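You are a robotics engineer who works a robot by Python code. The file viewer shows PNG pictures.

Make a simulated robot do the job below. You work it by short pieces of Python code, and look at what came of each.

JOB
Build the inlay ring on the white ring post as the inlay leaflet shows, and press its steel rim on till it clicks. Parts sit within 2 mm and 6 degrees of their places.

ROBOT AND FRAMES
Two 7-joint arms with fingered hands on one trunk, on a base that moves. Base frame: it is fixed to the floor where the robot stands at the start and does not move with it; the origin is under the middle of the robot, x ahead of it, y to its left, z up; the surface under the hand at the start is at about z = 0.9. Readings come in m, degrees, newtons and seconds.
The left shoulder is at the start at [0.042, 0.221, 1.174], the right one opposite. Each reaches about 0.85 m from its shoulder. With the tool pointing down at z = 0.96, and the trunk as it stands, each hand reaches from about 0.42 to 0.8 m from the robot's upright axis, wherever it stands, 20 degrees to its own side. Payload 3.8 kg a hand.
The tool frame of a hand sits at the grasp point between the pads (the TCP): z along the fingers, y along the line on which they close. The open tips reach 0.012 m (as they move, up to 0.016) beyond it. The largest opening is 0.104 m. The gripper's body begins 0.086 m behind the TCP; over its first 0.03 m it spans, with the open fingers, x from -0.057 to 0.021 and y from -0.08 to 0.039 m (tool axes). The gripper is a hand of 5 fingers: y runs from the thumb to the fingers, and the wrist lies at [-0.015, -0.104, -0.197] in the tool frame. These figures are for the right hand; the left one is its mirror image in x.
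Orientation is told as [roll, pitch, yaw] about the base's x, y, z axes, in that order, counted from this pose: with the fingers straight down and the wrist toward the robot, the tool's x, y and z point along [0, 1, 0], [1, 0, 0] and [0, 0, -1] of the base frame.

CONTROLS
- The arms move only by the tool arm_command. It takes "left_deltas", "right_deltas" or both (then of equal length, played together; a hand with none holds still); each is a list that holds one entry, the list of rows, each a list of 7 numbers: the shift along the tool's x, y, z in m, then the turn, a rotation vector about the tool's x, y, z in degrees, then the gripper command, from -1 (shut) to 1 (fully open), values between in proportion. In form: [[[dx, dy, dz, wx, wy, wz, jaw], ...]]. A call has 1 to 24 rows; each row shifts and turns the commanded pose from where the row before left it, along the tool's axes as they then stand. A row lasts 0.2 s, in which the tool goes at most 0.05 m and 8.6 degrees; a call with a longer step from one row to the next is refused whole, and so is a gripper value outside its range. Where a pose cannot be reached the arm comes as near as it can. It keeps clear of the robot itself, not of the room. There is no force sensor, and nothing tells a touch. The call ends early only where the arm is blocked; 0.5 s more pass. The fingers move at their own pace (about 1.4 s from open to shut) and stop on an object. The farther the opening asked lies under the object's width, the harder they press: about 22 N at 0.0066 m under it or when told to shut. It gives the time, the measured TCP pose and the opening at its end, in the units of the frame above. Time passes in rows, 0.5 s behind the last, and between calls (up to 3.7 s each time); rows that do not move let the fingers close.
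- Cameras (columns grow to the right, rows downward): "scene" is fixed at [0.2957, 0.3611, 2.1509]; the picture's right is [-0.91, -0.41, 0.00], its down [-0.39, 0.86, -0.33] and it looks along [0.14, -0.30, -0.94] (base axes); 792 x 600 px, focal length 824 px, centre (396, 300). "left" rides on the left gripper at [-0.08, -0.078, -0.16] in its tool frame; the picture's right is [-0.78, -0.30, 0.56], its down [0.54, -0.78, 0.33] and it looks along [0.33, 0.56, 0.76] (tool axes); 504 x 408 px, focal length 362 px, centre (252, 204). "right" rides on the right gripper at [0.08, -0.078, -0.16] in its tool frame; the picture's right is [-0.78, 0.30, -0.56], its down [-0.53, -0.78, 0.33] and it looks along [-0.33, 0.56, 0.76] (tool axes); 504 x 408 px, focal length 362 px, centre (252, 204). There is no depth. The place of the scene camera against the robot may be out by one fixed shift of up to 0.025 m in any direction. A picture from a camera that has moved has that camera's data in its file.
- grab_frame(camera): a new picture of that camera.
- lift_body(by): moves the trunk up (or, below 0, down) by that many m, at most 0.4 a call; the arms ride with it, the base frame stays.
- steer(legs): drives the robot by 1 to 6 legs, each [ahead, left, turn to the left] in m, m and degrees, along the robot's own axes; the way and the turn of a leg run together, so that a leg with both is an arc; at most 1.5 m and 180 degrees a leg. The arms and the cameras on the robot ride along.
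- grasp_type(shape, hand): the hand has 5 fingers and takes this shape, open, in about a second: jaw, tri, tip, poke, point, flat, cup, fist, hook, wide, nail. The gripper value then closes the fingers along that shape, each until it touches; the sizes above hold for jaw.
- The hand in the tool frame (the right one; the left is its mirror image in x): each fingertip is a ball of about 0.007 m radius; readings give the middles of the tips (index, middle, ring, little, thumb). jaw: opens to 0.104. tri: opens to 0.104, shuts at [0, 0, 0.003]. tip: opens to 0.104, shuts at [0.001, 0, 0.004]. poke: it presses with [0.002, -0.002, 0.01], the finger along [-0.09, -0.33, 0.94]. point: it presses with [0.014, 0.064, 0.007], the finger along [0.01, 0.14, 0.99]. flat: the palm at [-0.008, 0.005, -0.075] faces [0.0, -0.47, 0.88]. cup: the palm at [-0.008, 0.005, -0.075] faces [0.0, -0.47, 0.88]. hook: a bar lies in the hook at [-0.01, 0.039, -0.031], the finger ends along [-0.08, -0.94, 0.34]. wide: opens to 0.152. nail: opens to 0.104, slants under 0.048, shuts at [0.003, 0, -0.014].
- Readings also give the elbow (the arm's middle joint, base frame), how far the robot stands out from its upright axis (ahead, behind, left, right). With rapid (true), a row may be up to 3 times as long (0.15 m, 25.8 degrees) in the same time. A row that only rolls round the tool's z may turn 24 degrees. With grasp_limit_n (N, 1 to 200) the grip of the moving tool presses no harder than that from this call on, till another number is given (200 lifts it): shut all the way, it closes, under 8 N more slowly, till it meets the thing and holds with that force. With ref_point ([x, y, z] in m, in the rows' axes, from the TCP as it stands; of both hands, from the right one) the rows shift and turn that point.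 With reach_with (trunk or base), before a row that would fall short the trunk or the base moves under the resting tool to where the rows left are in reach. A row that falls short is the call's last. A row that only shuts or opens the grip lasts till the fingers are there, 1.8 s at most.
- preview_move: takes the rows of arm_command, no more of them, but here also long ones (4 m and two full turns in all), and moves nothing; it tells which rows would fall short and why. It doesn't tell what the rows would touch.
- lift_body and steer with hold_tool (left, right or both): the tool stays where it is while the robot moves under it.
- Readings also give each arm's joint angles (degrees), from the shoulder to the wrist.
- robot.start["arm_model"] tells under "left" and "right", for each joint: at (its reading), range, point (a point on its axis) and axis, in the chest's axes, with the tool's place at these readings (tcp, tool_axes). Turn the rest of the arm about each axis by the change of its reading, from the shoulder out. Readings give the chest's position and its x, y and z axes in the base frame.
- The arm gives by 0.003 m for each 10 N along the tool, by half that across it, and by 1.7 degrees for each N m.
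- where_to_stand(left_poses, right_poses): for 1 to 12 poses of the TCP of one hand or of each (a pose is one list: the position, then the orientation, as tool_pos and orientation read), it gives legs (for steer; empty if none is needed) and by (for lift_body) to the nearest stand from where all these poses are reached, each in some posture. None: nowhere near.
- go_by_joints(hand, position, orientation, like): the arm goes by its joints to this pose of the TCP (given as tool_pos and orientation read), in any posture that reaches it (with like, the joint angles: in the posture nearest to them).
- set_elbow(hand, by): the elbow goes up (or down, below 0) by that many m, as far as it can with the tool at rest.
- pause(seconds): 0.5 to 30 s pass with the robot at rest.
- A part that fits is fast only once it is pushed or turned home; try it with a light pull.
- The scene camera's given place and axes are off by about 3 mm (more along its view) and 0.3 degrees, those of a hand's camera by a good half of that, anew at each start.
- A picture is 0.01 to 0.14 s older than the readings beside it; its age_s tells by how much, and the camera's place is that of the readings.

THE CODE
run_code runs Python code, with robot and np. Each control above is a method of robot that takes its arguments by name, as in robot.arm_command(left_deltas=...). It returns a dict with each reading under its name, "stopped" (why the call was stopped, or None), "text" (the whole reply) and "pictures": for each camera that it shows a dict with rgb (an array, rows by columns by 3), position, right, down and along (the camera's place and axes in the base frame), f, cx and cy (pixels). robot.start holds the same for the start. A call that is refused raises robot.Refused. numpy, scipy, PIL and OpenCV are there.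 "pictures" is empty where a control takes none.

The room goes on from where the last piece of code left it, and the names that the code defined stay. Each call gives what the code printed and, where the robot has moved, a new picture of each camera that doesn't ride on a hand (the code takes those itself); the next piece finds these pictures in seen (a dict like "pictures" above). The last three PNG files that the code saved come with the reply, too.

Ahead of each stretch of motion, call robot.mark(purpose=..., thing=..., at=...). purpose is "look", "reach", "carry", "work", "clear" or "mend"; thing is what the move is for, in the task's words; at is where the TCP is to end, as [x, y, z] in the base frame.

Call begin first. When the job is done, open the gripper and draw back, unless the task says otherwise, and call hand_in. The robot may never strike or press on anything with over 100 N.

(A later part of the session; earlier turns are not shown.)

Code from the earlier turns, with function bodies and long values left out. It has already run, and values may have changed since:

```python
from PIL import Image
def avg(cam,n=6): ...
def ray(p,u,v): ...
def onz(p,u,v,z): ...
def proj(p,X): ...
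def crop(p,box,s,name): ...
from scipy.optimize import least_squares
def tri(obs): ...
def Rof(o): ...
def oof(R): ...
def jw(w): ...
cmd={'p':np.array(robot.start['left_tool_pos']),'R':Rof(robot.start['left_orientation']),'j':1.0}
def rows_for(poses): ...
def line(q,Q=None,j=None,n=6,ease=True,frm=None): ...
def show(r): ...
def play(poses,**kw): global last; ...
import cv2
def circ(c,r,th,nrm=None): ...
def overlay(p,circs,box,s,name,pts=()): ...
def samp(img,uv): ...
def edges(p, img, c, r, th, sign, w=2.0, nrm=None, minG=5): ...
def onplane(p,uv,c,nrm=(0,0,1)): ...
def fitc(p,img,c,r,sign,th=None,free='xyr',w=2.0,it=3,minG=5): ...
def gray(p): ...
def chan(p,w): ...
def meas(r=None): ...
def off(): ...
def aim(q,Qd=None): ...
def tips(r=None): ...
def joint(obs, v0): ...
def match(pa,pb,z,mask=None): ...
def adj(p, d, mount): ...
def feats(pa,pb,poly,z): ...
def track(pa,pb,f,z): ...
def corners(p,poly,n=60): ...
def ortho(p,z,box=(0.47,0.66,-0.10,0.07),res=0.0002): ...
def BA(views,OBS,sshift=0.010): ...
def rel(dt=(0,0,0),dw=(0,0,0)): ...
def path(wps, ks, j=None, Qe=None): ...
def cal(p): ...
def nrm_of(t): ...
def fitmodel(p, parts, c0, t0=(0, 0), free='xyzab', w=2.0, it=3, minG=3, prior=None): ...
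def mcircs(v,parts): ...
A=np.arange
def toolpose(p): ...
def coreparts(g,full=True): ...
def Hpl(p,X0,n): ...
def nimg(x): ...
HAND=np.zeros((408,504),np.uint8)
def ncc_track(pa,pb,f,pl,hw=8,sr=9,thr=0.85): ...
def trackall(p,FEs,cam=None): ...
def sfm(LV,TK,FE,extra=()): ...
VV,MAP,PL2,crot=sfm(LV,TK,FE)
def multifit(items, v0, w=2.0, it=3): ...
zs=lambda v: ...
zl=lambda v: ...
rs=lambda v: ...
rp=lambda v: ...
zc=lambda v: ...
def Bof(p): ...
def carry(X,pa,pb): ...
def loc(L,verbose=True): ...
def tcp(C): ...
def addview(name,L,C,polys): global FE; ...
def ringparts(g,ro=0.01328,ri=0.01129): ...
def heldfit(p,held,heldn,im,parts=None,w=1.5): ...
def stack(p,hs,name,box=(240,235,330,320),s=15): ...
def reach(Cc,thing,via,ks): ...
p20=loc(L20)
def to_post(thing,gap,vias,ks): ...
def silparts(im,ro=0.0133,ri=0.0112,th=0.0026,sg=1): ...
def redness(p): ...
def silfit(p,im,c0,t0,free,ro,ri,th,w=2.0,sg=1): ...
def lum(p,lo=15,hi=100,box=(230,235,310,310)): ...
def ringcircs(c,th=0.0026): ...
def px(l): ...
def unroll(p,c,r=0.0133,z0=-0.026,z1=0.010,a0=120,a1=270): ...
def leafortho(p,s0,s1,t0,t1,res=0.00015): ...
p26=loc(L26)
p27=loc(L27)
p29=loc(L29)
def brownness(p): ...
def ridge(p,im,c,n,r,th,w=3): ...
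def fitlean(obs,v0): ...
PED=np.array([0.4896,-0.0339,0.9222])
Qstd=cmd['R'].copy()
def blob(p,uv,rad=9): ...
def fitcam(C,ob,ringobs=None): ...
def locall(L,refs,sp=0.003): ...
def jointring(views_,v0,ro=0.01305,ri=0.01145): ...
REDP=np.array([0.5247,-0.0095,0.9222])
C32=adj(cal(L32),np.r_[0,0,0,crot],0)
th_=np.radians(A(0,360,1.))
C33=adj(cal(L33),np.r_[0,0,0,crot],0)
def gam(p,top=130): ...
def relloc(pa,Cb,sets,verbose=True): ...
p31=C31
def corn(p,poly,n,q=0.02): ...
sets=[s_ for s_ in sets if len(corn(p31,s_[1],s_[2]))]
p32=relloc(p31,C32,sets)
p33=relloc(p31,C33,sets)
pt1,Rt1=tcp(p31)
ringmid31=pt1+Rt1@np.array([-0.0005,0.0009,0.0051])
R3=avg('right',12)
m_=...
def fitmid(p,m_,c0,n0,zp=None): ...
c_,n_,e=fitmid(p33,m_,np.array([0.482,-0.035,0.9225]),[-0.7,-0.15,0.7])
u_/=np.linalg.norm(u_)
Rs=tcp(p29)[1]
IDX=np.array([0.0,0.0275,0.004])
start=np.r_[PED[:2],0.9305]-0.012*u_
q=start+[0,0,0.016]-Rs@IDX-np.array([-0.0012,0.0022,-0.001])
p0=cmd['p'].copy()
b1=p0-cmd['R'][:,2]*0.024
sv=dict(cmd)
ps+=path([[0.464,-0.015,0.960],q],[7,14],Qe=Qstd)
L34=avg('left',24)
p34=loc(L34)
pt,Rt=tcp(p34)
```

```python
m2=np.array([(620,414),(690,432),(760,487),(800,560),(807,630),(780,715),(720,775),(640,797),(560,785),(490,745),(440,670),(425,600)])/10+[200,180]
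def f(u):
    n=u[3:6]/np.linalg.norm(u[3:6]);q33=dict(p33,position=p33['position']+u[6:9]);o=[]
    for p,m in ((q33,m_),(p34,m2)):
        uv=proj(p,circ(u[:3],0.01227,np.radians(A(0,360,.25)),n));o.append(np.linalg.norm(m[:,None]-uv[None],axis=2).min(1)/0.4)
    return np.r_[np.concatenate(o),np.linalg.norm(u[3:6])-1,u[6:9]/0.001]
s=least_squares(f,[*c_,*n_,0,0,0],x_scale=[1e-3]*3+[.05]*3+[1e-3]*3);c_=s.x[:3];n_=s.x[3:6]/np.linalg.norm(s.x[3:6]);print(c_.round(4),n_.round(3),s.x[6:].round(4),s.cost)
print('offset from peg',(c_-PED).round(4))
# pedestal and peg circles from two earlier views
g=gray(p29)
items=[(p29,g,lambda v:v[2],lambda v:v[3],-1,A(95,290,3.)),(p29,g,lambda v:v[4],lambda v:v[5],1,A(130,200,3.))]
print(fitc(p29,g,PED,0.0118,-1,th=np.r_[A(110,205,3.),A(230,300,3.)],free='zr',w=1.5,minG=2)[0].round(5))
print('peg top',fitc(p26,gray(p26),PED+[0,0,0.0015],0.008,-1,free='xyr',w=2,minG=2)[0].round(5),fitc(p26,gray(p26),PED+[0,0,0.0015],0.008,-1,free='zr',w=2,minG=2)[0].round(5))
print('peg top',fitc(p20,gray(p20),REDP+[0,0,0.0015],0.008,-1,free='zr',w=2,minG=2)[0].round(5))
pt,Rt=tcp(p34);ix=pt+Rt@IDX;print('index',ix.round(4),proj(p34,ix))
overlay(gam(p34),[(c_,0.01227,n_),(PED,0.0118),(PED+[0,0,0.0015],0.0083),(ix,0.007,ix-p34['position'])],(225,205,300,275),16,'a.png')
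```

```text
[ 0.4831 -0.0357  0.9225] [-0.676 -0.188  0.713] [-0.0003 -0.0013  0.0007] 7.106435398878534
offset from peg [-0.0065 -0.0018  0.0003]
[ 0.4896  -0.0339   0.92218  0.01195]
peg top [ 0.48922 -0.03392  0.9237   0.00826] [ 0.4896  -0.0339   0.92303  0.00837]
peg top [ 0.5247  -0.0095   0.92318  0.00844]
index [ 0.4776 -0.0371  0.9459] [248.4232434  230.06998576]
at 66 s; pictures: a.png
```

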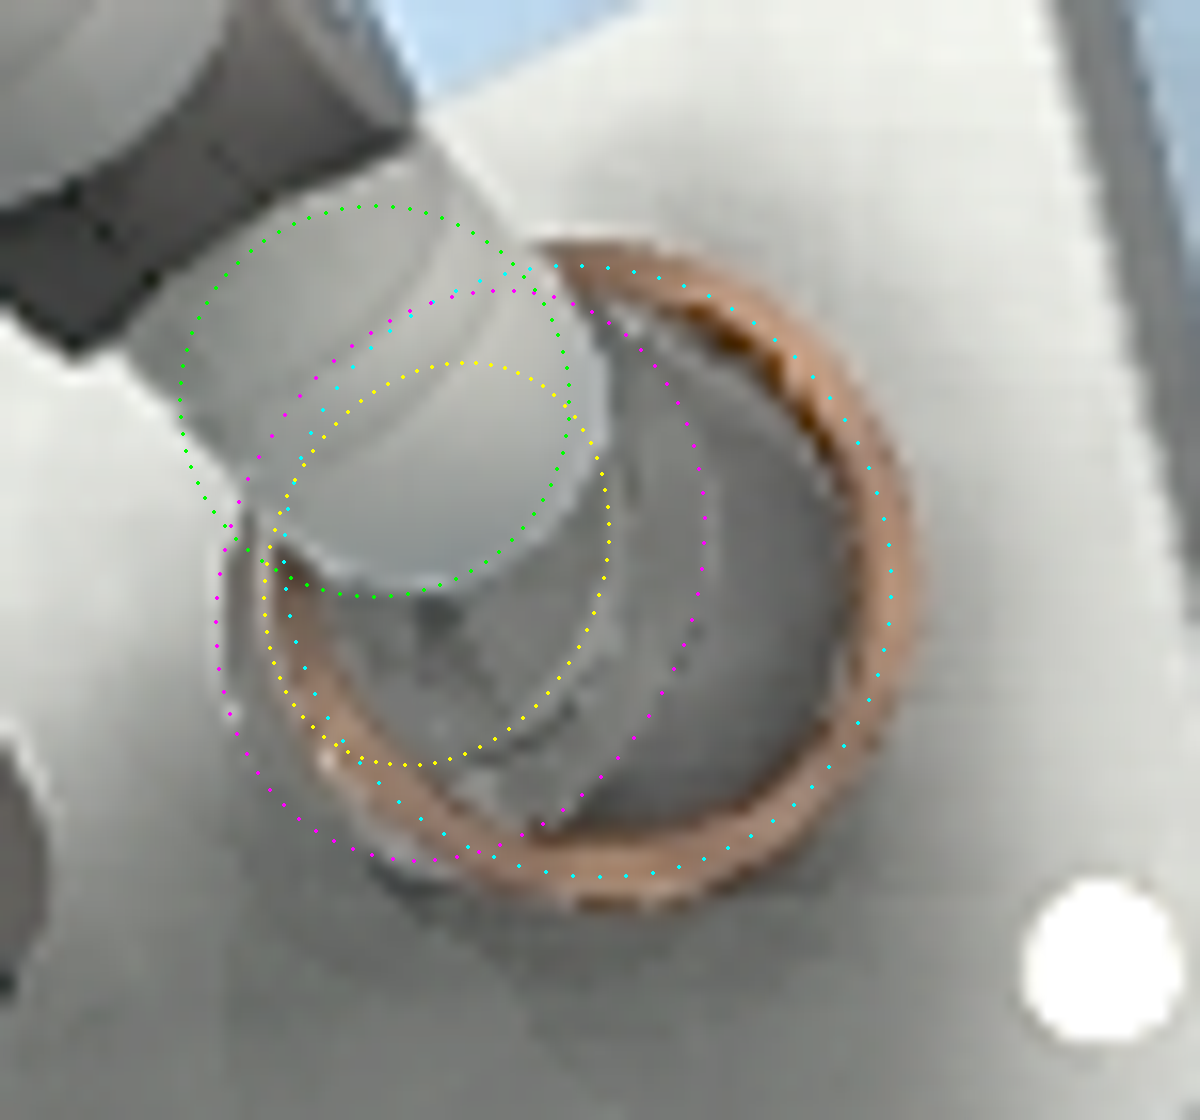

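```python
u_=np.array([0.963,0.268,0]);ixv=np.array([0.4770,-0.0374,0.9452])
def ixto(s_,z): return cmd['p']+(np.r_[PED[:2],z]+s_*u_-ixv)
robot.mark(purpose="mend",thing="brown inlay ring",at=(ixto(0.006,0.9303)+[-0.0015,0.002,-0.001]).round(4).tolist())
r=play(path([ixto(-0.0095,0.9325),ixto(-0.006,0.9303),ixto(0.006,0.9303)],[3,5,11]))
L35=avg('left',24);p35=loc(L35);pt,Rt=tcp(p35);print('true-cmd',pt-cmd['p'],tips()[0])
ix=pt+Rt@IDX;print('index',(ix-PED).round(4))
overlay(gam(p35),[(PED,0.0118),(PED+[0,0,0.0029],0.0133)],(215,195,300,275),15,'a.png')
```

```text
stopped None t 68.6 pos [0.4771, -0.0141, 0.9344] ori [0.1, -0.1, -44.8] w 0.0394 | cmd [ 0.4781 -0.0149  0.9366] [  0.1  -0.3 -44.8]
loc n 53 med px 0.071 shift [-1.24  0.86 -0.76] rot [-0.067 -0.021 -0.073]
true-cmd [-0.00182472  0.00188388 -0.00114001] [[-0.0003  0.0273  0.0039]
 [ 0.0005 -0.0274  0.0029]]
index [0.0062 0.0015 0.0093]
at 69 s; pictures: scene, a.png
```

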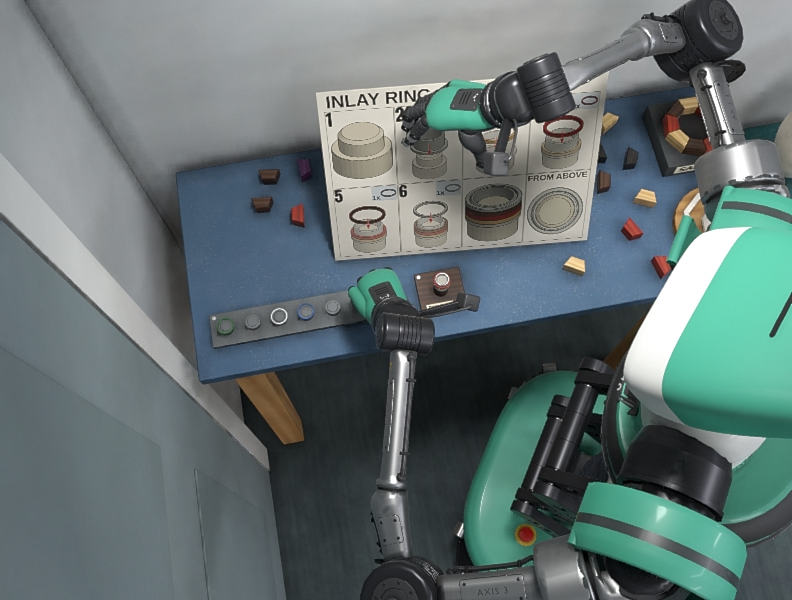

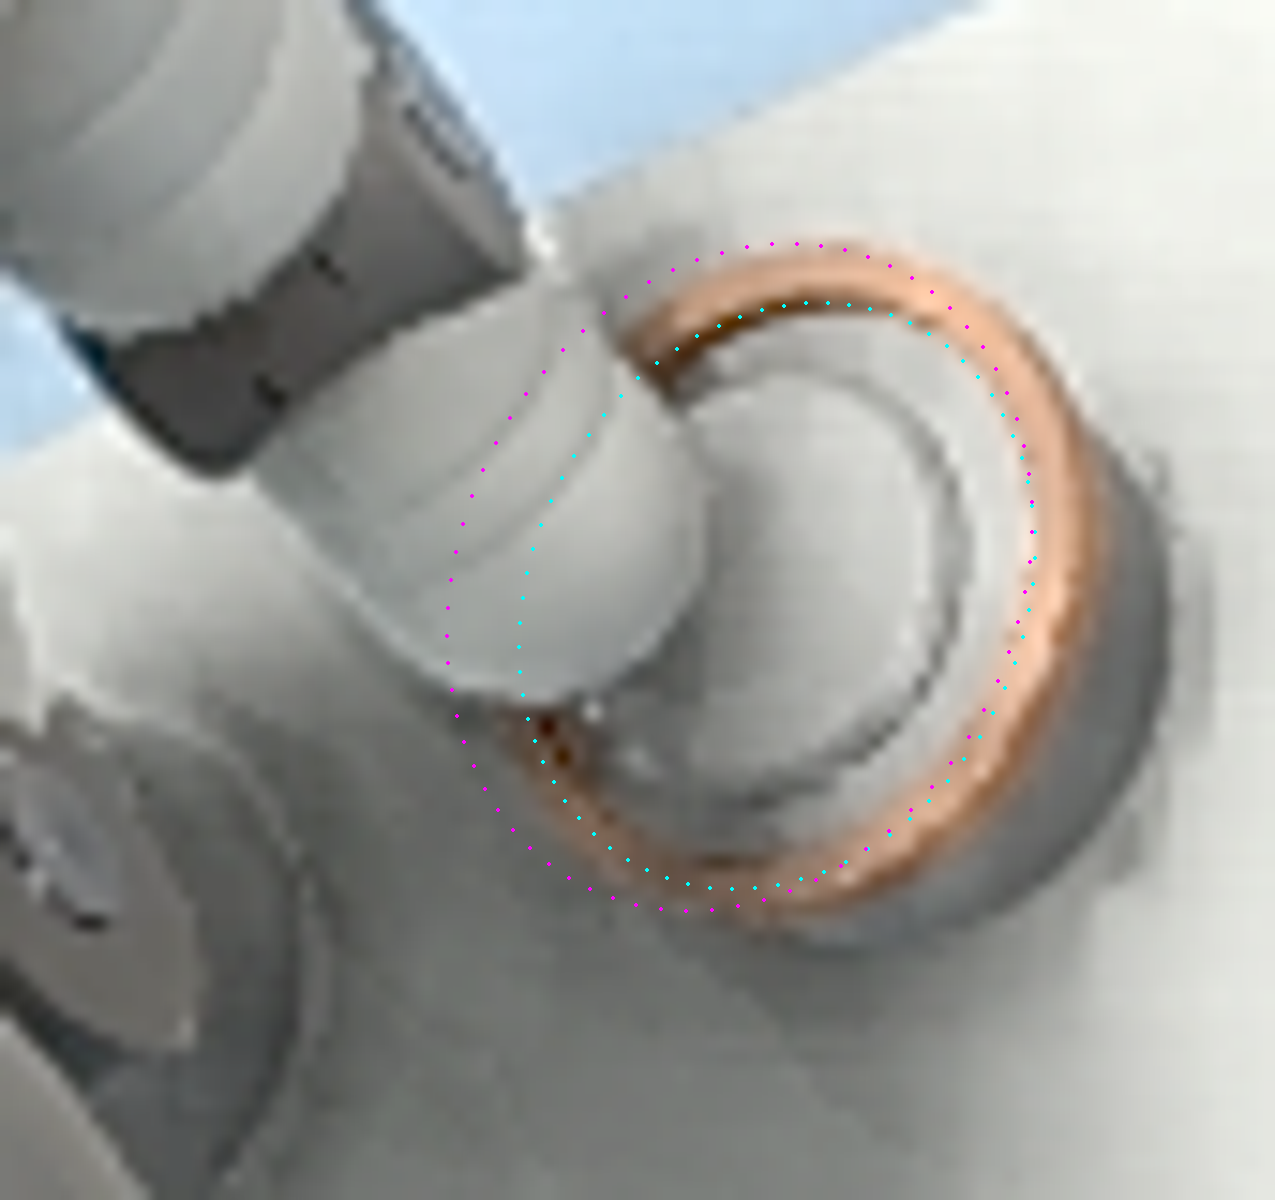

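```python
im=chan(p35,(1,0,-0.3));parts=[(0,0.01308,-1,A(75,290,3.),im),(0,0.01146,1,A(75,290,3.),im)]
v35,e,uv=fitmodel(p35,parts,PED+[-0.0019,0,0.00285],free='xy',w=2);print(((v35[:3]-PED)*1000).round(2),e)
dd=-(v35[:3]-PED);dd[2]=-0.0004;dd[:2]+=[0.0002,-0.0002]
p0=cmd['p'].copy();pt,Rt=tcp(p35)
PIN=np.array([-0.0005,0.0003,0.0046]);g_=np.r_[PED[:2],0.9236]-Rt@PIN;q=g_-np.array([-0.0015,0.0021,-0.0010])
robot.mark(purpose="mend",thing="brown inlay ring",at=g_.round(4).tolist())
r=play(path([p0+dd,p0+dd*[0.5,0.5,1]+[0,0,0.006],q+[0,0,0.0145],q],[2,4,7,11],j=[cmd['j']]*2+[jw(0.040),jw(0.037)]))
L36=avg('left',24);p36=loc(L36);pt,Rt=tcp(p36);print('true-cmd',pt-cmd['p'],tips()[0])
im=chan(p36,(1,0,-0.3));parts=[(0,0.01308,-1,A(0,360,3.),im),(0,0.01146,1,A(0,360,3.),im)]
v36,e,uv=fitmodel(p36,parts,PED+[0,0,0.00285],free='xy',w=2.5,minG=2);print(((v36[:3]-PED)*1000).round(2),e,'top in tool',(Rt.T@(v36[:3]-pt)*1000).round(2))
overlay(gam(p36),mcircs(v36,parts)+[(PED+[0,0,0.001],0.0084)],(215,215,335,335),11,'a.png')
```

```text
[-2.06 -0.35  2.85] 0.2676627464234351
stopped None t 71.3 pos [0.4894, -0.0351, 0.9266] ori [0.1, -0.1, -44.8] w 0.036 | cmd [ 0.4912 -0.0354  0.9292] [  0.1  -0.3 -44.8]
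loc n 57 med px 0.075 shift [-0.31  0.32 -0.9 ] rot [-0.011  0.117  0.009]
true-cmd [-0.00146291  0.00177742 -0.00143883] [[ 0.0003  0.026   0.0032]
 [ 0.0004 -0.0256  0.0034]]
[-0.17 -0.24  2.85] 0.35462116432241875 top in tool [-0.59  0.1   2.71]
at 71 s; pictures: scene, a.png
```

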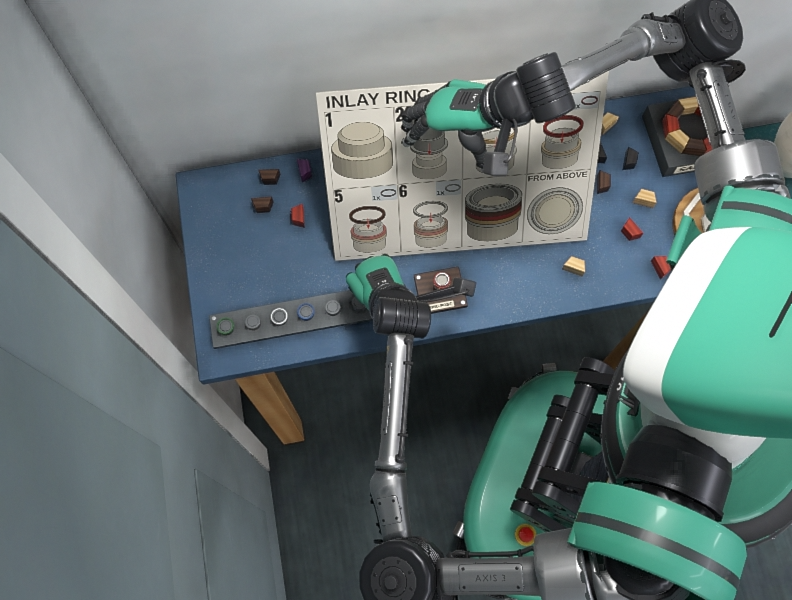

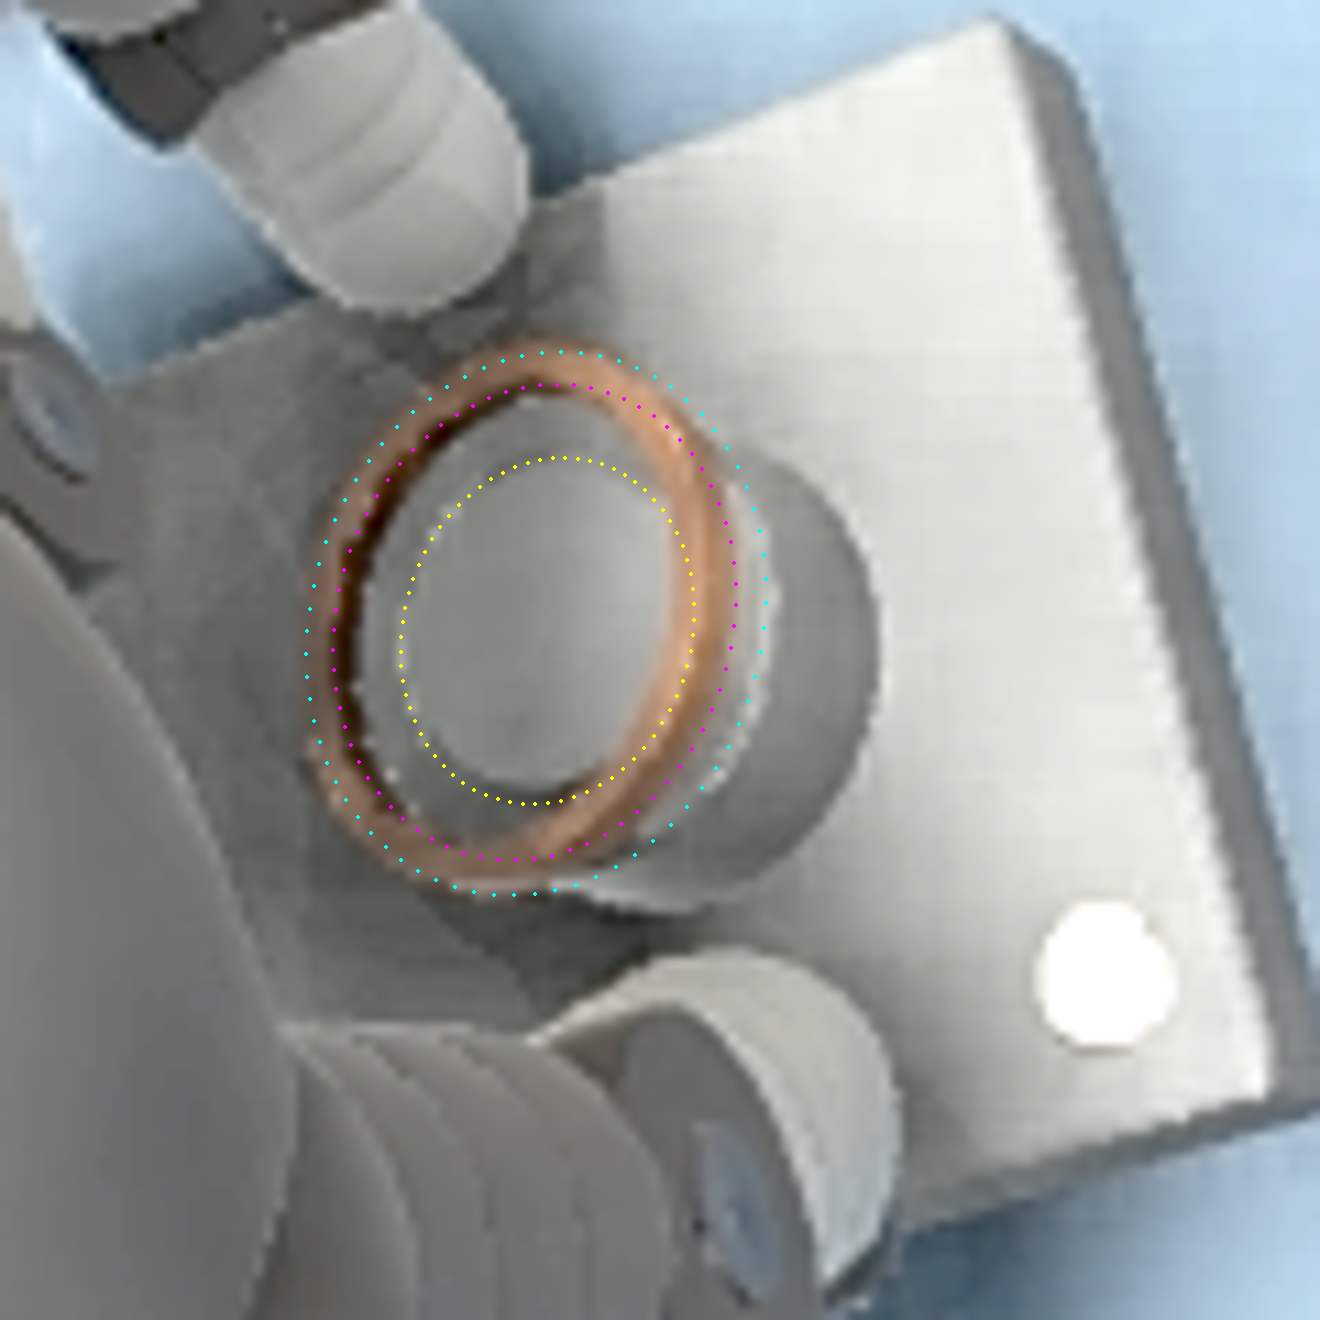

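```python
m3=np.array([(550,365),(470,388),(400,443),(350,520),(322,620),(320,720),(345,800),(400,850),(480,865),(560,833),(630,760),(678,660),(692,560),(675,460),(625,385)])/11+[215,215]
def fitmid2(p,m,c0,n0,sp=0.01):
    def f(u):
        n=u[3:]/np.linalg.norm(u[3:]);uv=proj(p,circ(u[:3],0.01227,np.radians(A(0,360,.25)),n))
        return np.r_[np.linalg.norm(m[:,None]-uv[None],axis=2).min(1)/0.3,np.linalg.norm(u[3:])-1,(u[:3]-c0)/sp]
    s=least_squares(f,[*c0,*n0],x_scale=[1e-3]*3+[.05]*3);return s.x[:3],s.x[3:]/np.linalg.norm(s.x[3:]),s.cost
c_,n_,e=fitmid2(p36,m3,PED+[0.002,0,0.003],[0.2,0,1]);print(((c_-PED)*1000).round(2),n_.round(3),e)
im=chan(p36,(1,0,-0.3));parts=[(0,0.01308,-1,A(0,360,3.),im),(0,0.01146,1,A(0,360,3.),im)]
v36,e,uv=fitmodel(p36,parts,c_,n_[:2]/n_[2],w=1.3,minG=2);n_=nrm_of(v36[3:]);print(((v36[:3]-PED)*1000).round(2),n_.round(3),e,'top in tool',(Rt.T@(v36[:3]-pt)*1000).round(2),Rt.T@n_)
overlay(gam(p36),mcircs(v36,parts)+[(PED,0.01195)],(230,235,300,305),16,'a.png');crop(lum(p36,5,100),(230,235,300,305),16,'b.png')
R3=avg('right',12);S3=avg('scene',8);crop(R3,(0,170,70,270),10,'d.png')
```

```text
[ 0.56 -0.1   4.47] [ 0.198 -0.017  0.98 ] 1.668221664236948
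[ 1.92 -0.16  2.37] [0.178 0.011 0.984] 0.31332647365716254 top in tool [0.94 1.53 3.19] [ 0.13368382  0.11967461 -0.98379441]
at 71 s; pictures: a.png, b.png, d.png
```

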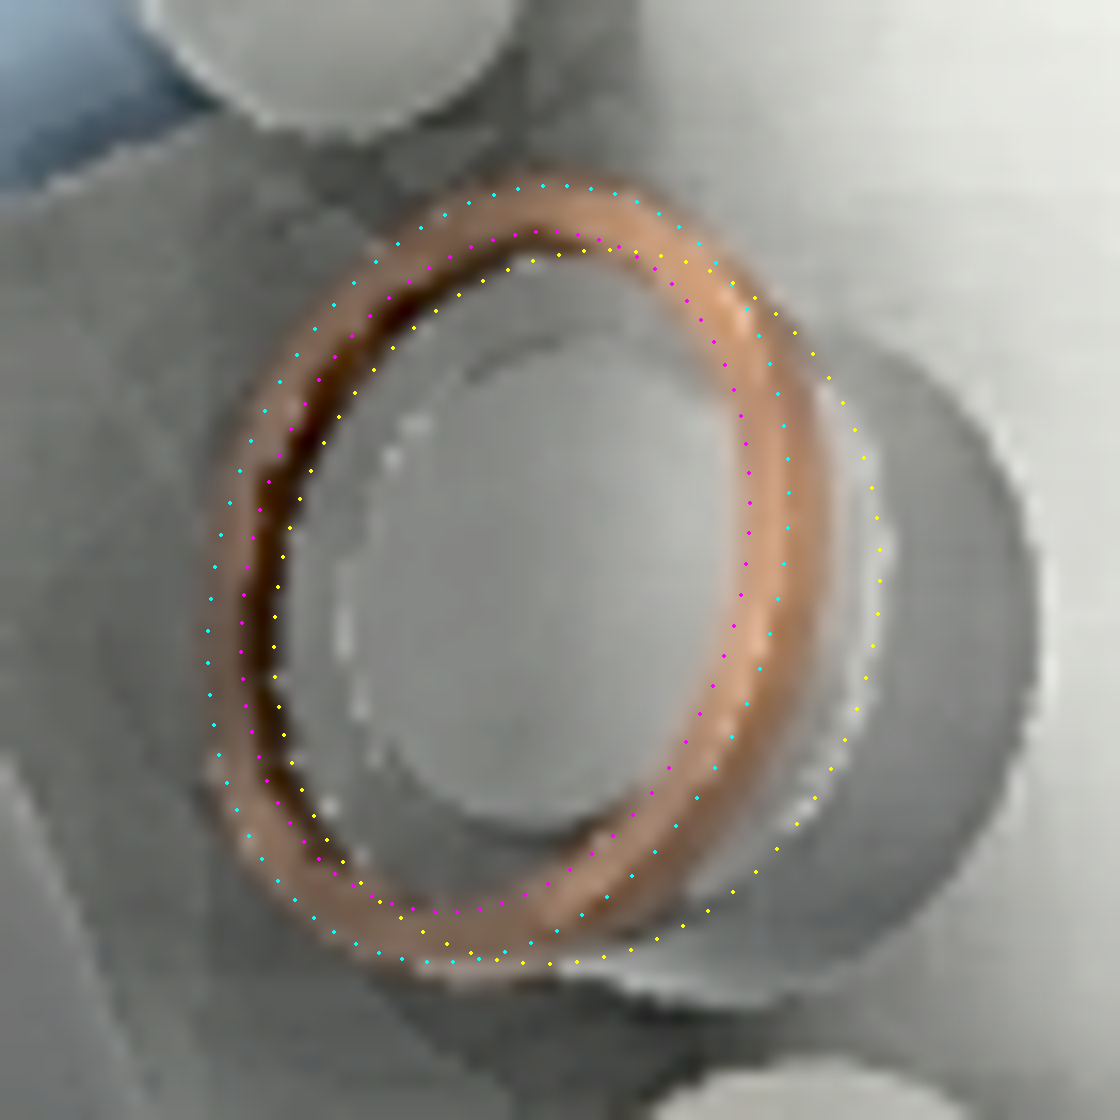

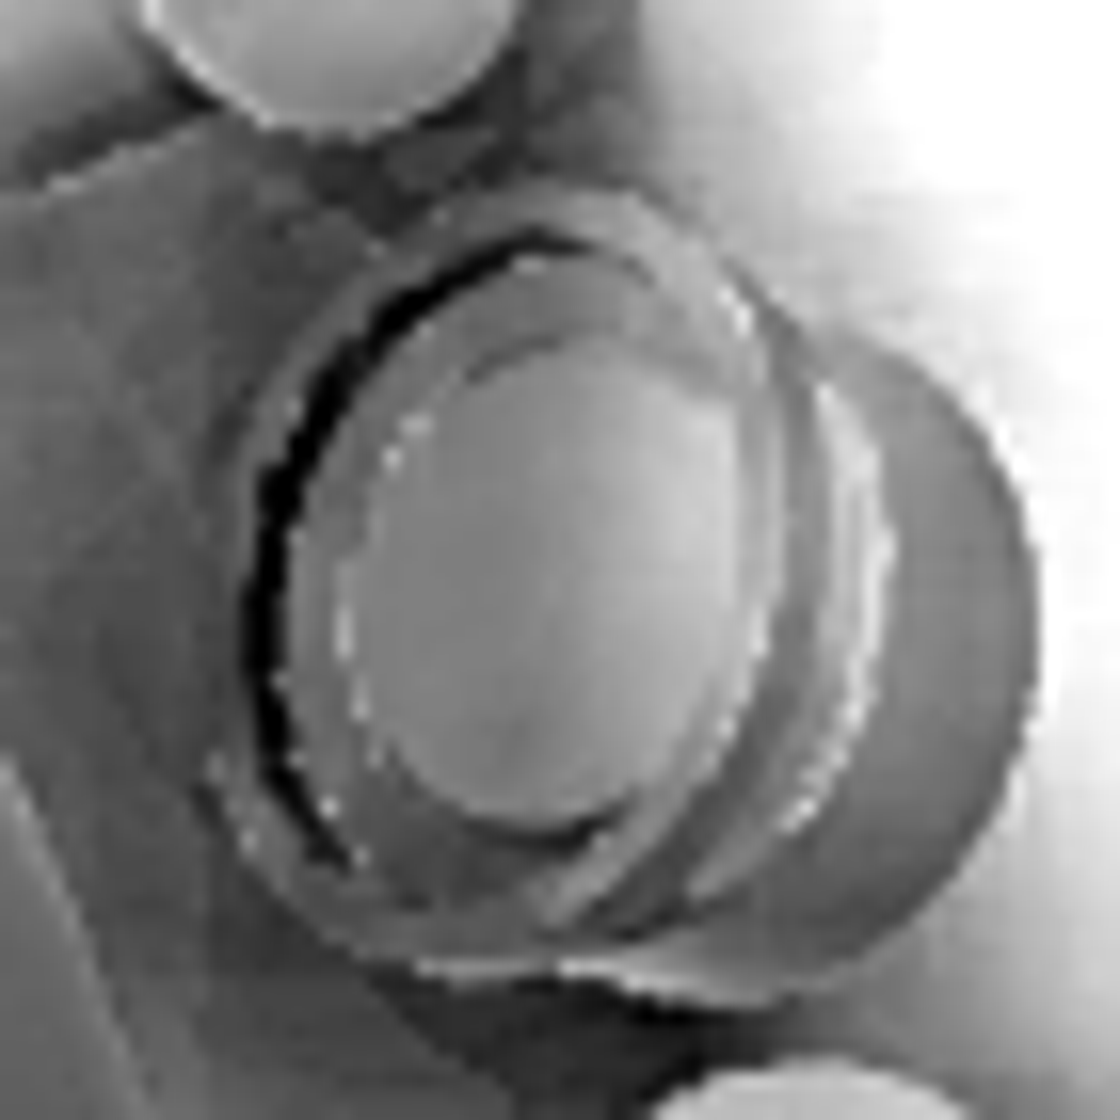

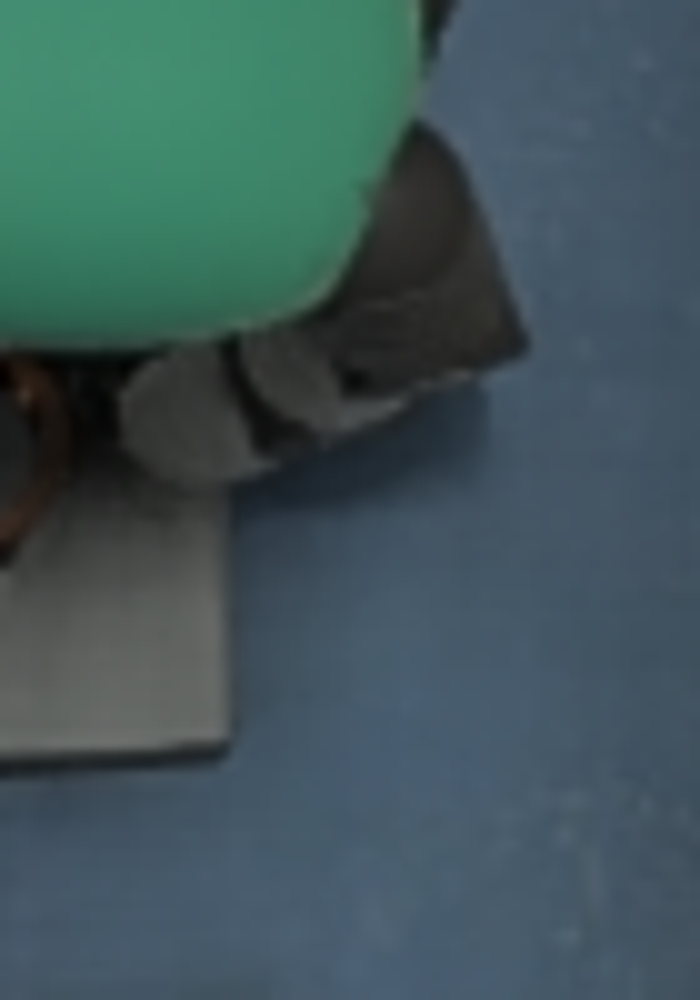

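```python
import inspect
print(cmd)
print(v36)
crop(p36,(205,205,345,345),7,'a.png')
```

```text
{'p': array([ 0.49123278, -0.03542873,  0.92919945]), 'R': array([[ 0.70461592,  0.70957177,  0.00493004],
       [ 0.7095868 , -0.70461372, -0.00246606],
       [ 0.00172393,  0.00523592, -0.99998481]]), 'j': np.float64(-0.28846153846153844)}
[ 0.49152498 -0.03405825  0.92457365  0.18097417  0.01095995]
at 71 s; pictures: a.png
```

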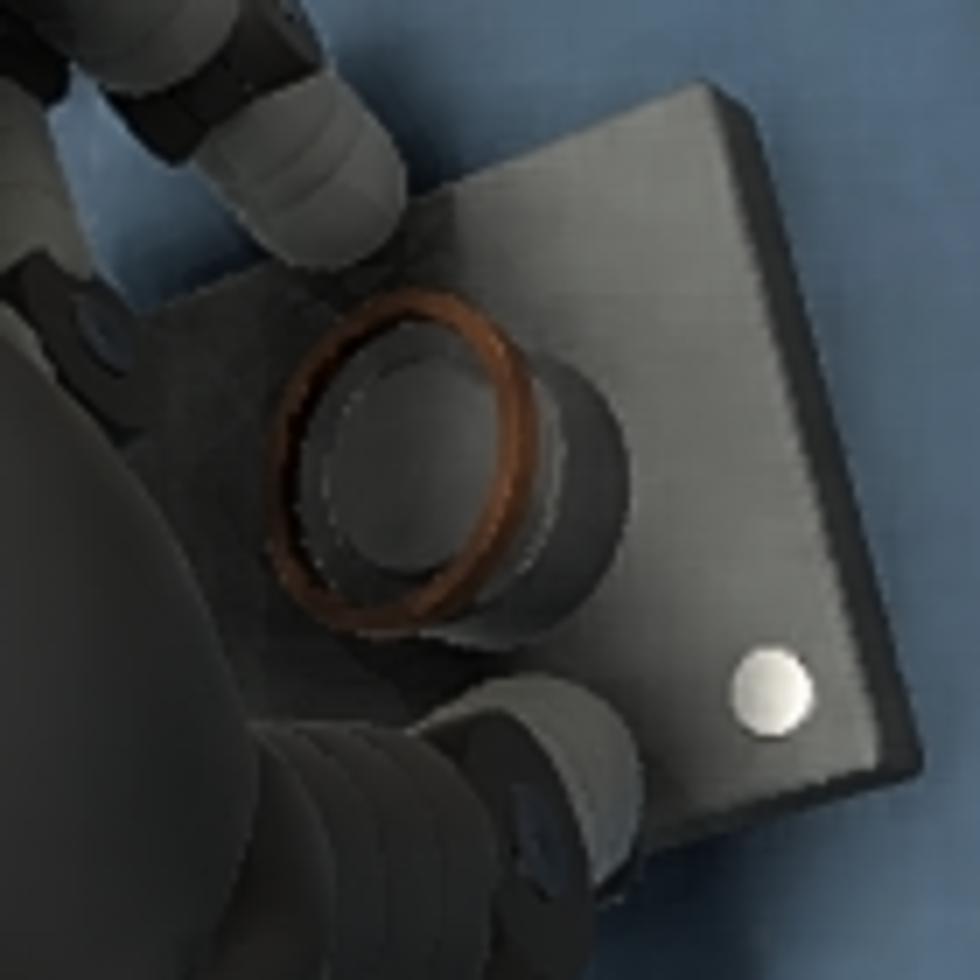

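```python
names=[k for k,v in globals().items() if isinstance(v,dict) and 'rgb' in v]
for k in names:
    v=globals()[k]
    if k[0]=='p' or k[0]=='L':
        try:
            print(k,v['rgb'].shape,tcp(v)[0].round(4),proj(v,PED).round(0))
        except Exception as e: print(k,e)
n=nrm_of(v36[3:])
overlay(gam(p36),[(PED,0.01195),(PED+[0,0,0.001],0.0084),(v36[:3],0.01308,n),(v36[:3],0.01146,n),(PED-[0,0,0.0122],0.01195)],(230,235,310,310),12,'a.png')
crop(gam(p36),(230,235,310,310),12,'b.png')
```

```text
p (408, 504, 3) [ 0.4803 -0.025   0.9233] [255. 281.]
L0 (408, 504, 3) [0.5654 0.2577 1.2419] [782. 260.]
L1 (408, 504, 3) [0.5647 0.0145 0.9901] [458. 249.]
L2 (408, 504, 3) [0.565  0.0144 0.9897] [458. 249.]
L3 (408, 504, 3) [0.5616 0.0152 0.9546] [442. 230.]
L4 (408, 504, 3) [0.5625 0.0134 0.9343] [437. 223.]
L5 (408, 504, 3) [0.562  0.014  0.9365] [437. 222.]
L6 (408, 504, 3) [ 0.4663 -0.0508  0.9952] [282. 304.]
L (408, 504, 3) [ 0.4663 -0.0508  0.9952] [282. 304.]
L7 (408, 504, 3) [ 0.4176 -0.0855  0.975 ] [199. 323.]
p6 (408, 504, 3) [ 0.4665 -0.0491  0.9936] [281. 301.]
p7 (408, 504, 3) [ 0.4177 -0.0843  0.974 ] [199. 321.]
p5 (408, 504, 3) [0.5621 0.0153 0.9346] [437. 218.]
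L8 (408, 504, 3) [ 0.415  -0.0869  0.9687] [190. 322.]
p8 (408, 504, 3) [ 0.4154 -0.0846  0.9674] [190. 319.]
L9 (408, 504, 3) [ 0.4158 -0.0859  0.9602] [183. 321.]
p9 (408, 504, 3) [ 0.4163 -0.0842  0.9587] [183. 318.]
L10 (408, 504, 3) [ 0.4165 -0.0866  0.9772] [199. 324.]
p10 (408, 504, 3) [ 0.4165 -0.0833  0.9766] [200. 319.]
L11 (408, 504, 3) [0.6643 0.0885 0.9498] [838.  85.]
p11 (408, 504, 3) [0.6644 0.0899 0.9487] [840.  80.]
L12 (408, 504, 3) [0.6678 0.0882 0.9293] [910.  44.]
p12 (408, 504, 3) [0.667  0.0896 0.9281] [908.  37.]
L13 (408, 504, 3) [0.6659 0.0881 0.9291] [898.  44.]
p13 (408, 504, 3) [0.6656 0.0897 0.9281] [899.  37.]
L14 (408, 504, 3) [0.6659 0.0884 0.946 ] [857.  79.]
p14 (408, 504, 3) [0.6655 0.0894 0.9445] [857.  73.]
L15 (408, 504, 3) [ 0.4136 -0.086   0.9712] [193. 321.]
p15 (408, 504, 3) [ 0.4147 -0.0855  0.9696] [192. 320.]
L16 (408, 504, 3) [ 0.4151 -0.0868  0.9666] [189. 323.]
p16 (408, 504, 3) [ 0.4158 -0.0855  0.9655] [189. 321.]
L17 (408, 504, 3) [ 0.4151 -0.0886  0.9621] [184. 324.]
p17 (408, 504, 3) [ 0.4157 -0.0861  0.9604] [184. 321.]
L18 (408, 504, 3) [ 0.4149 -0.0867  0.9559] [178. 321.]
p18 (408, 504, 3) [ 0.4156 -0.0853  0.9548] [179. 319.]
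L19 (408, 504, 3) [ 0.4163 -0.0862  0.977 ] [200. 323.]
p19 (408, 504, 3) [ 0.4162 -0.0848  0.9756] [200. 321.]
L20 (408, 504, 3) [ 0.5245 -0.0106  0.9284] [338. 248.]
p20 (408, 504, 3) [ 0.5251 -0.0087  0.9276] [339. 244.]
L21 (408, 504, 3) [ 0.5245 -0.0108  0.9284] [338. 249.]
p21 (408, 504, 3) [ 0.525  -0.0089  0.9277] [339. 245.]
L22 (408, 504, 3) [ 0.4158 -0.0865  0.9683] [191. 323.]
p22 (408, 504, 3) [ 0.4167 -0.0856  0.9667] [191. 321.]
L22b (408, 504, 3) [ 0.4158 -0.0865  0.9683] [191. 323.]
L23 (408, 504, 3) [ 0.4155 -0.0887  0.9662] [188. 326.]
p23 (408, 504, 3) [ 0.4159 -0.0862  0.9653] [189. 322.]
L24 (408, 504, 3) [ 0.4156 -0.089   0.9597] [182. 325.]
p24 (408, 504, 3) [ 0.4161 -0.0873  0.9574] [181. 323.]
L25 (408, 504, 3) [ 0.415  -0.0882  0.9574] [179. 323.]
p25 (408, 504, 3) [ 0.4163 -0.0872  0.9565] [180. 322.]
L26 (408, 504, 3) [ 0.4885 -0.0343  0.9286] [264. 273.]
p26 (408, 504, 3) [ 0.49   -0.0325  0.9282] [267. 271.]
L27 (408, 504, 3) [ 0.4899 -0.0351  0.9288] [266. 276.]
p27 (408, 504, 3) [ 0.4897 -0.0331  0.9271] [265. 271.]
L28 (408, 504, 3) [ 0.4161 -0.0871  0.9716] [195. 324.]
p28 (408, 504, 3) [ 0.4168 -0.0861  0.9696] [194. 323.]
L29 (408, 504, 3) [ 0.4867 -0.0311  0.9532] [286. 275.]
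p29 (408, 504, 3) [ 0.4871 -0.0301  0.9513] [285. 273.]
L30 (408, 504, 3) [ 0.4695 -0.0183  0.9406] [279. 290.]
p30 (408, 504, 3) [ 0.4699 -0.02    0.942 ] [283. 290.]
L31 (408, 504, 3) [ 0.4805 -0.0241  0.9246] [256. 280.]
L32 (408, 504, 3) [ 0.4803 -0.0234  0.924 ] [255. 280.]
L33 (408, 504, 3) [ 0.4797 -0.024   0.9231] [254. 282.]
p31 (408, 504, 3) [ 0.4821 -0.0244  0.9246] [256. 278.]
p32 (408, 504, 3) [ 0.481  -0.0237  0.9234] [254. 279.]
p33 (408, 504, 3) [ 0.4803 -0.025   0.9233] [255. 281.]
L34 (408, 504, 3) [ 0.457  -0.0189  0.952 ] [254. 243.]
p34 (408, 504, 3) [ 0.458  -0.0178  0.9499] [253. 241.]
L35 (408, 504, 3) [ 0.4775 -0.0155  0.9372] [268. 240.]
p35 (408, 504, 3) [ 0.4763 -0.0131  0.9354] [266. 234.]
L36 (408, 504, 3) [ 0.4903 -0.0352  0.9298] [267. 276.]
p36 (408, 504, 3) [ 0.4898 -0.0337  0.9278] [265. 272.]
at 71 s; pictures: a.png, b.png
```

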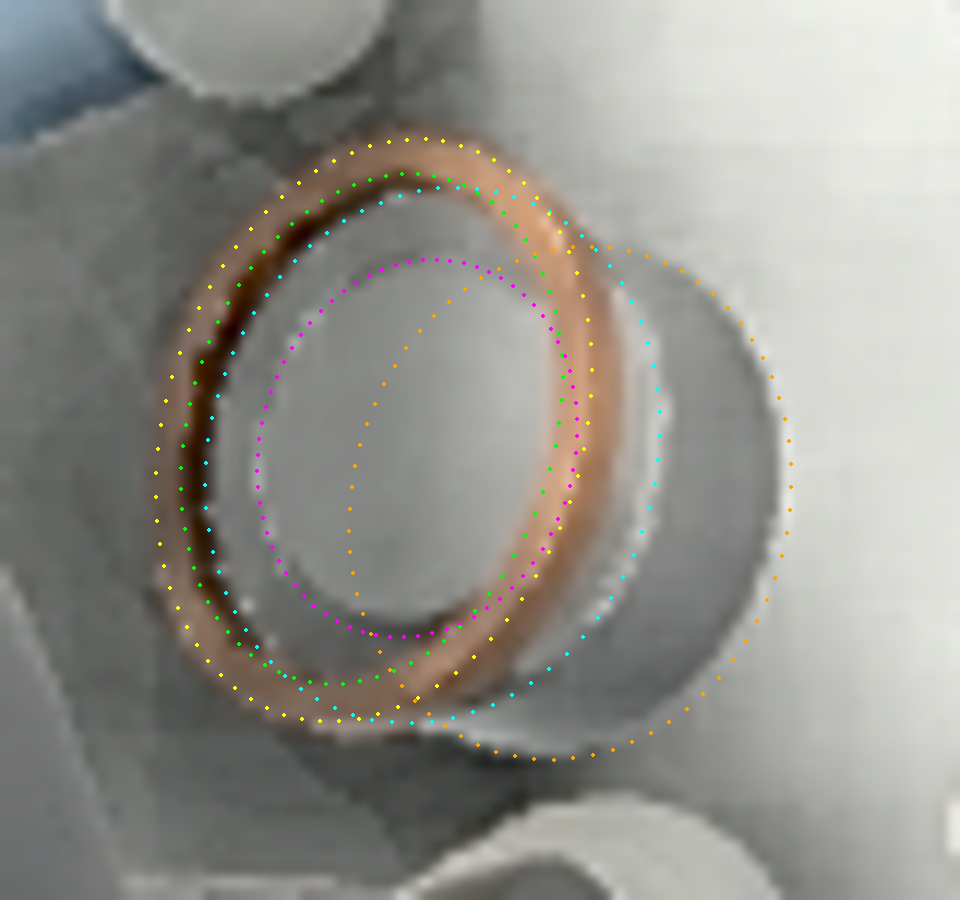

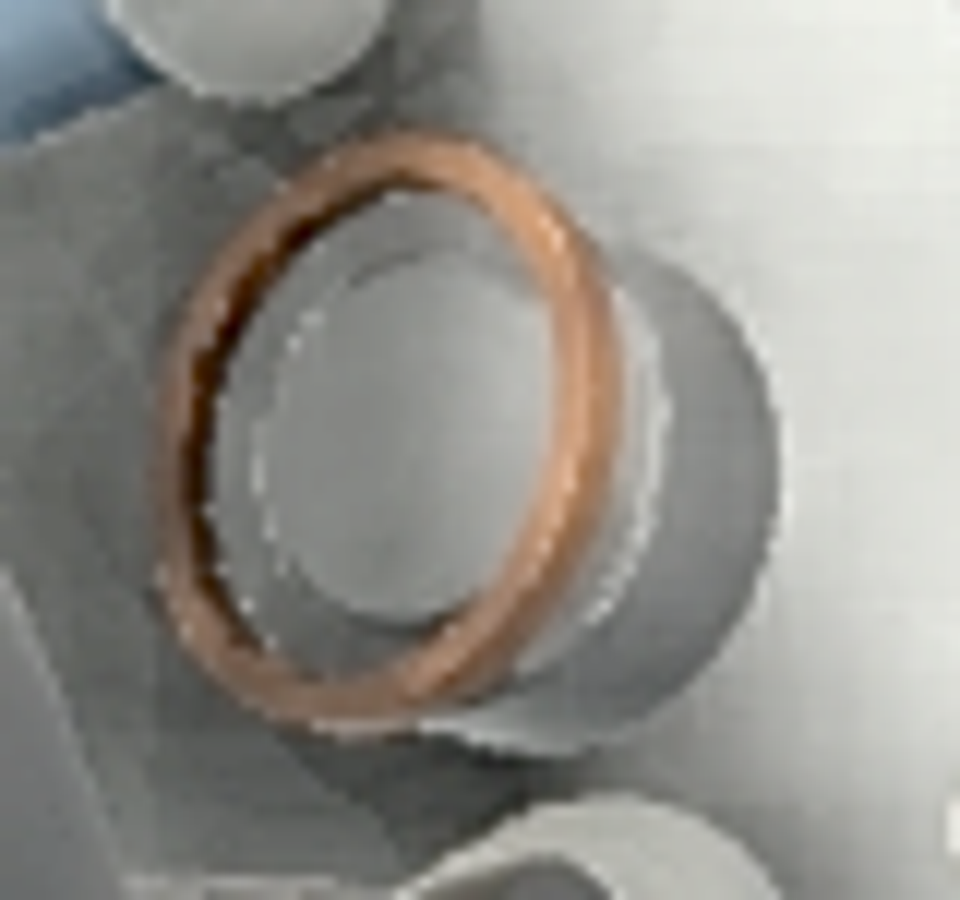

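```python
S=avg('scene',8);Rr=avg('right',8)
print(proj(S,PED),proj(Rr,PED),Rr['position'])
u=proj(S,PED).astype(int);crop(gam(S),(u[0]-50,u[1]-50,u[0]+50,u[1]+50),8,'a.png')
Image.fromarray(Rr['rgb']).resize((1008,816),Image.BICUBIC).save('b.png')
overlay(gam(p27),[(PED,0.01195),(PED+[0,0,0.0029],0.01308),(PED+[0,0,0.0029],0.01146)],(230,235,310,310),12,'c.png')
```

```text
[386.92139269 297.4664196 ] [-11.93061368 216.04317432] [ 0.3834 -0.1067  1.3197]
at 71 s; pictures: a.png, b.png, c.png
```

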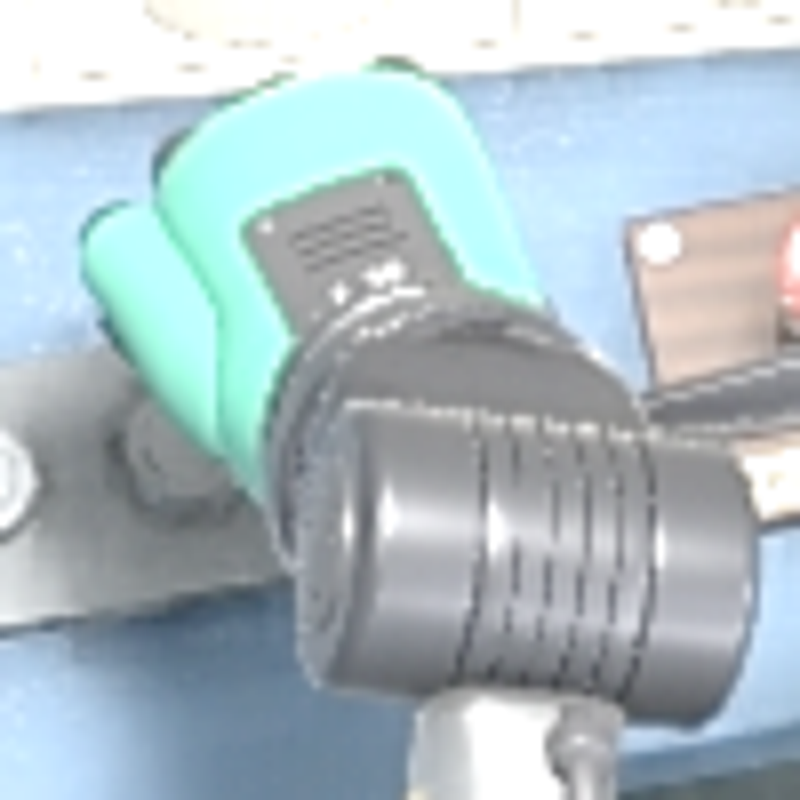

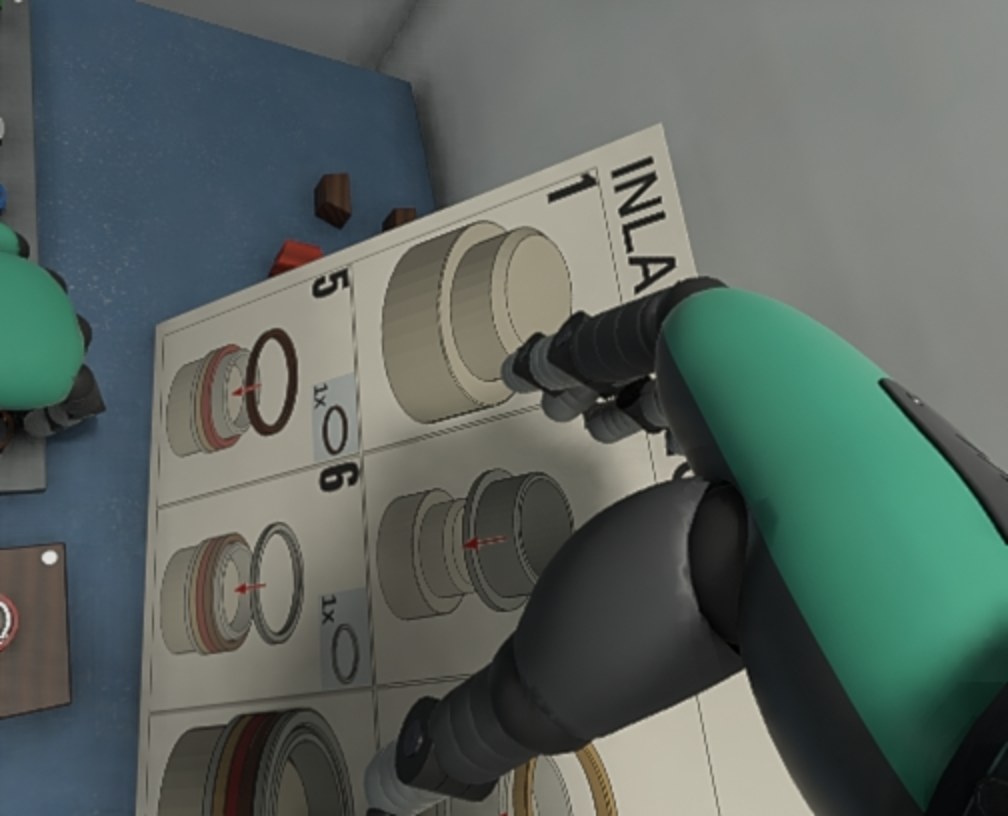

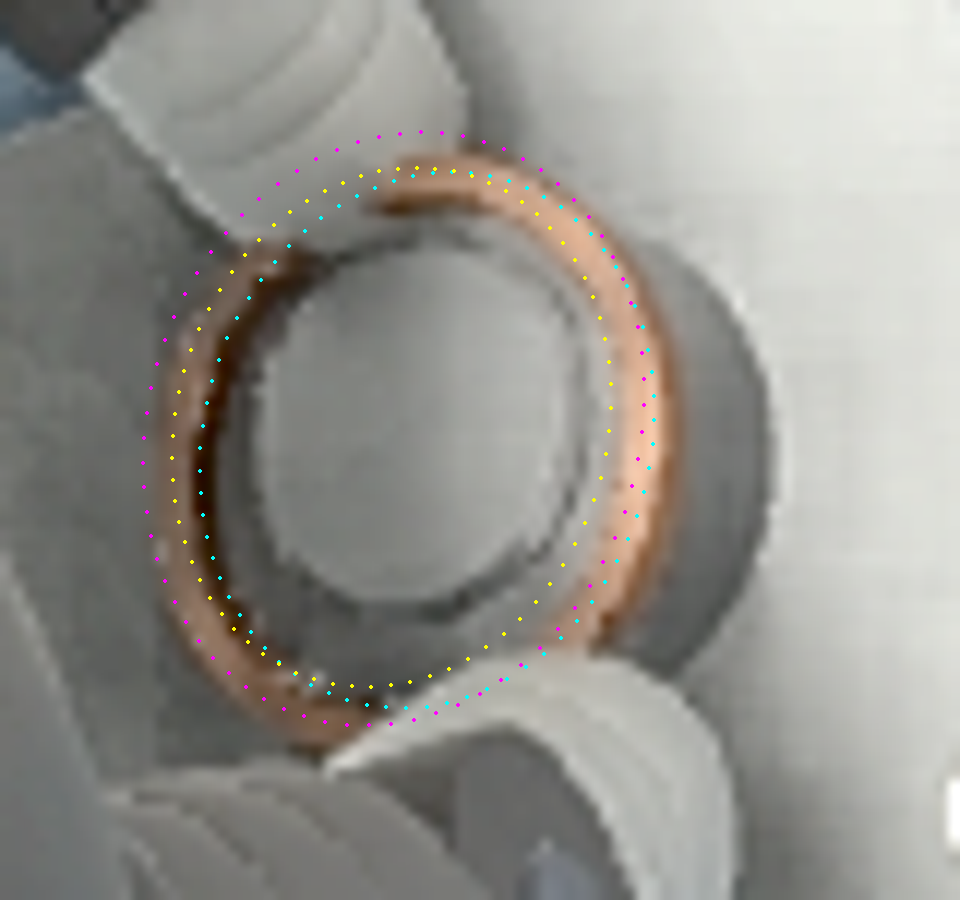

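```python
pt,Rt=tcp(p36);t,_=tips();print(t*1000,pt-cmd['p'])
TC=np.array([-0.0011,0.0019,-0.0011])
th_t=np.array([t[1][0],-0.0185,0.003])
ball=PED+[-0.0098,0,0.0029+0.007]
g_=ball-Rt@th_t;print(g_)
robot.mark(purpose="mend",thing="brown ring",at=g_.round(4).tolist())
q=g_-TC;p0=cmd['p'].copy()
r=play(path([p0+[0.0003,-0.001,0.012],q+[0,0.002,0.009],q+[0,0,0.006]],[2,4,5],j=[jw(0.037),jw(0.025),jw(0.023)]))
L37=avg('left');p37=loc(L37);pt,Rt=tcp(p37);t,_=tips();print(t*1000)
print('thumb ball - PED',((pt+Rt@t[1]-PED)*1000).round(2),'true-cmd',((pt-cmd['p'])*1000).round(2))
n=nrm_of(v36[3:])
overlay(gam(p37),[(PED,0.01195),(v36[:3],0.01308,n),(v36[:3],0.01146,n)],(205,215,335,345),7,'a.png')
```

```text
[[  0.3  26.    3.2]
 [  0.4 -25.6   3.4]] [-0.00146291  0.00177742 -0.00143883]
[ 0.4926554  -0.04720568  0.93511456]
stopped None t 72.8 pos [0.4926, -0.0472, 0.9416] ori [0.1, -0.1, -44.8] w 0.0248 | cmd [ 0.4938 -0.0491  0.9422] [  0.1  -0.3 -44.8]
loc n 90 med px 0.081 shift [-0.79  0.33  0.35] rot [-0.057 -0.002 -0.116]
[[ -0.4  18.    3.9]
 [  0.3 -18.3   2.8]]
thumb ball - PED [-10.73   0.28  16.1 ] true-cmd [-2.11  2.39 -1.11]
at 73 s; pictures: scene, a.png
```

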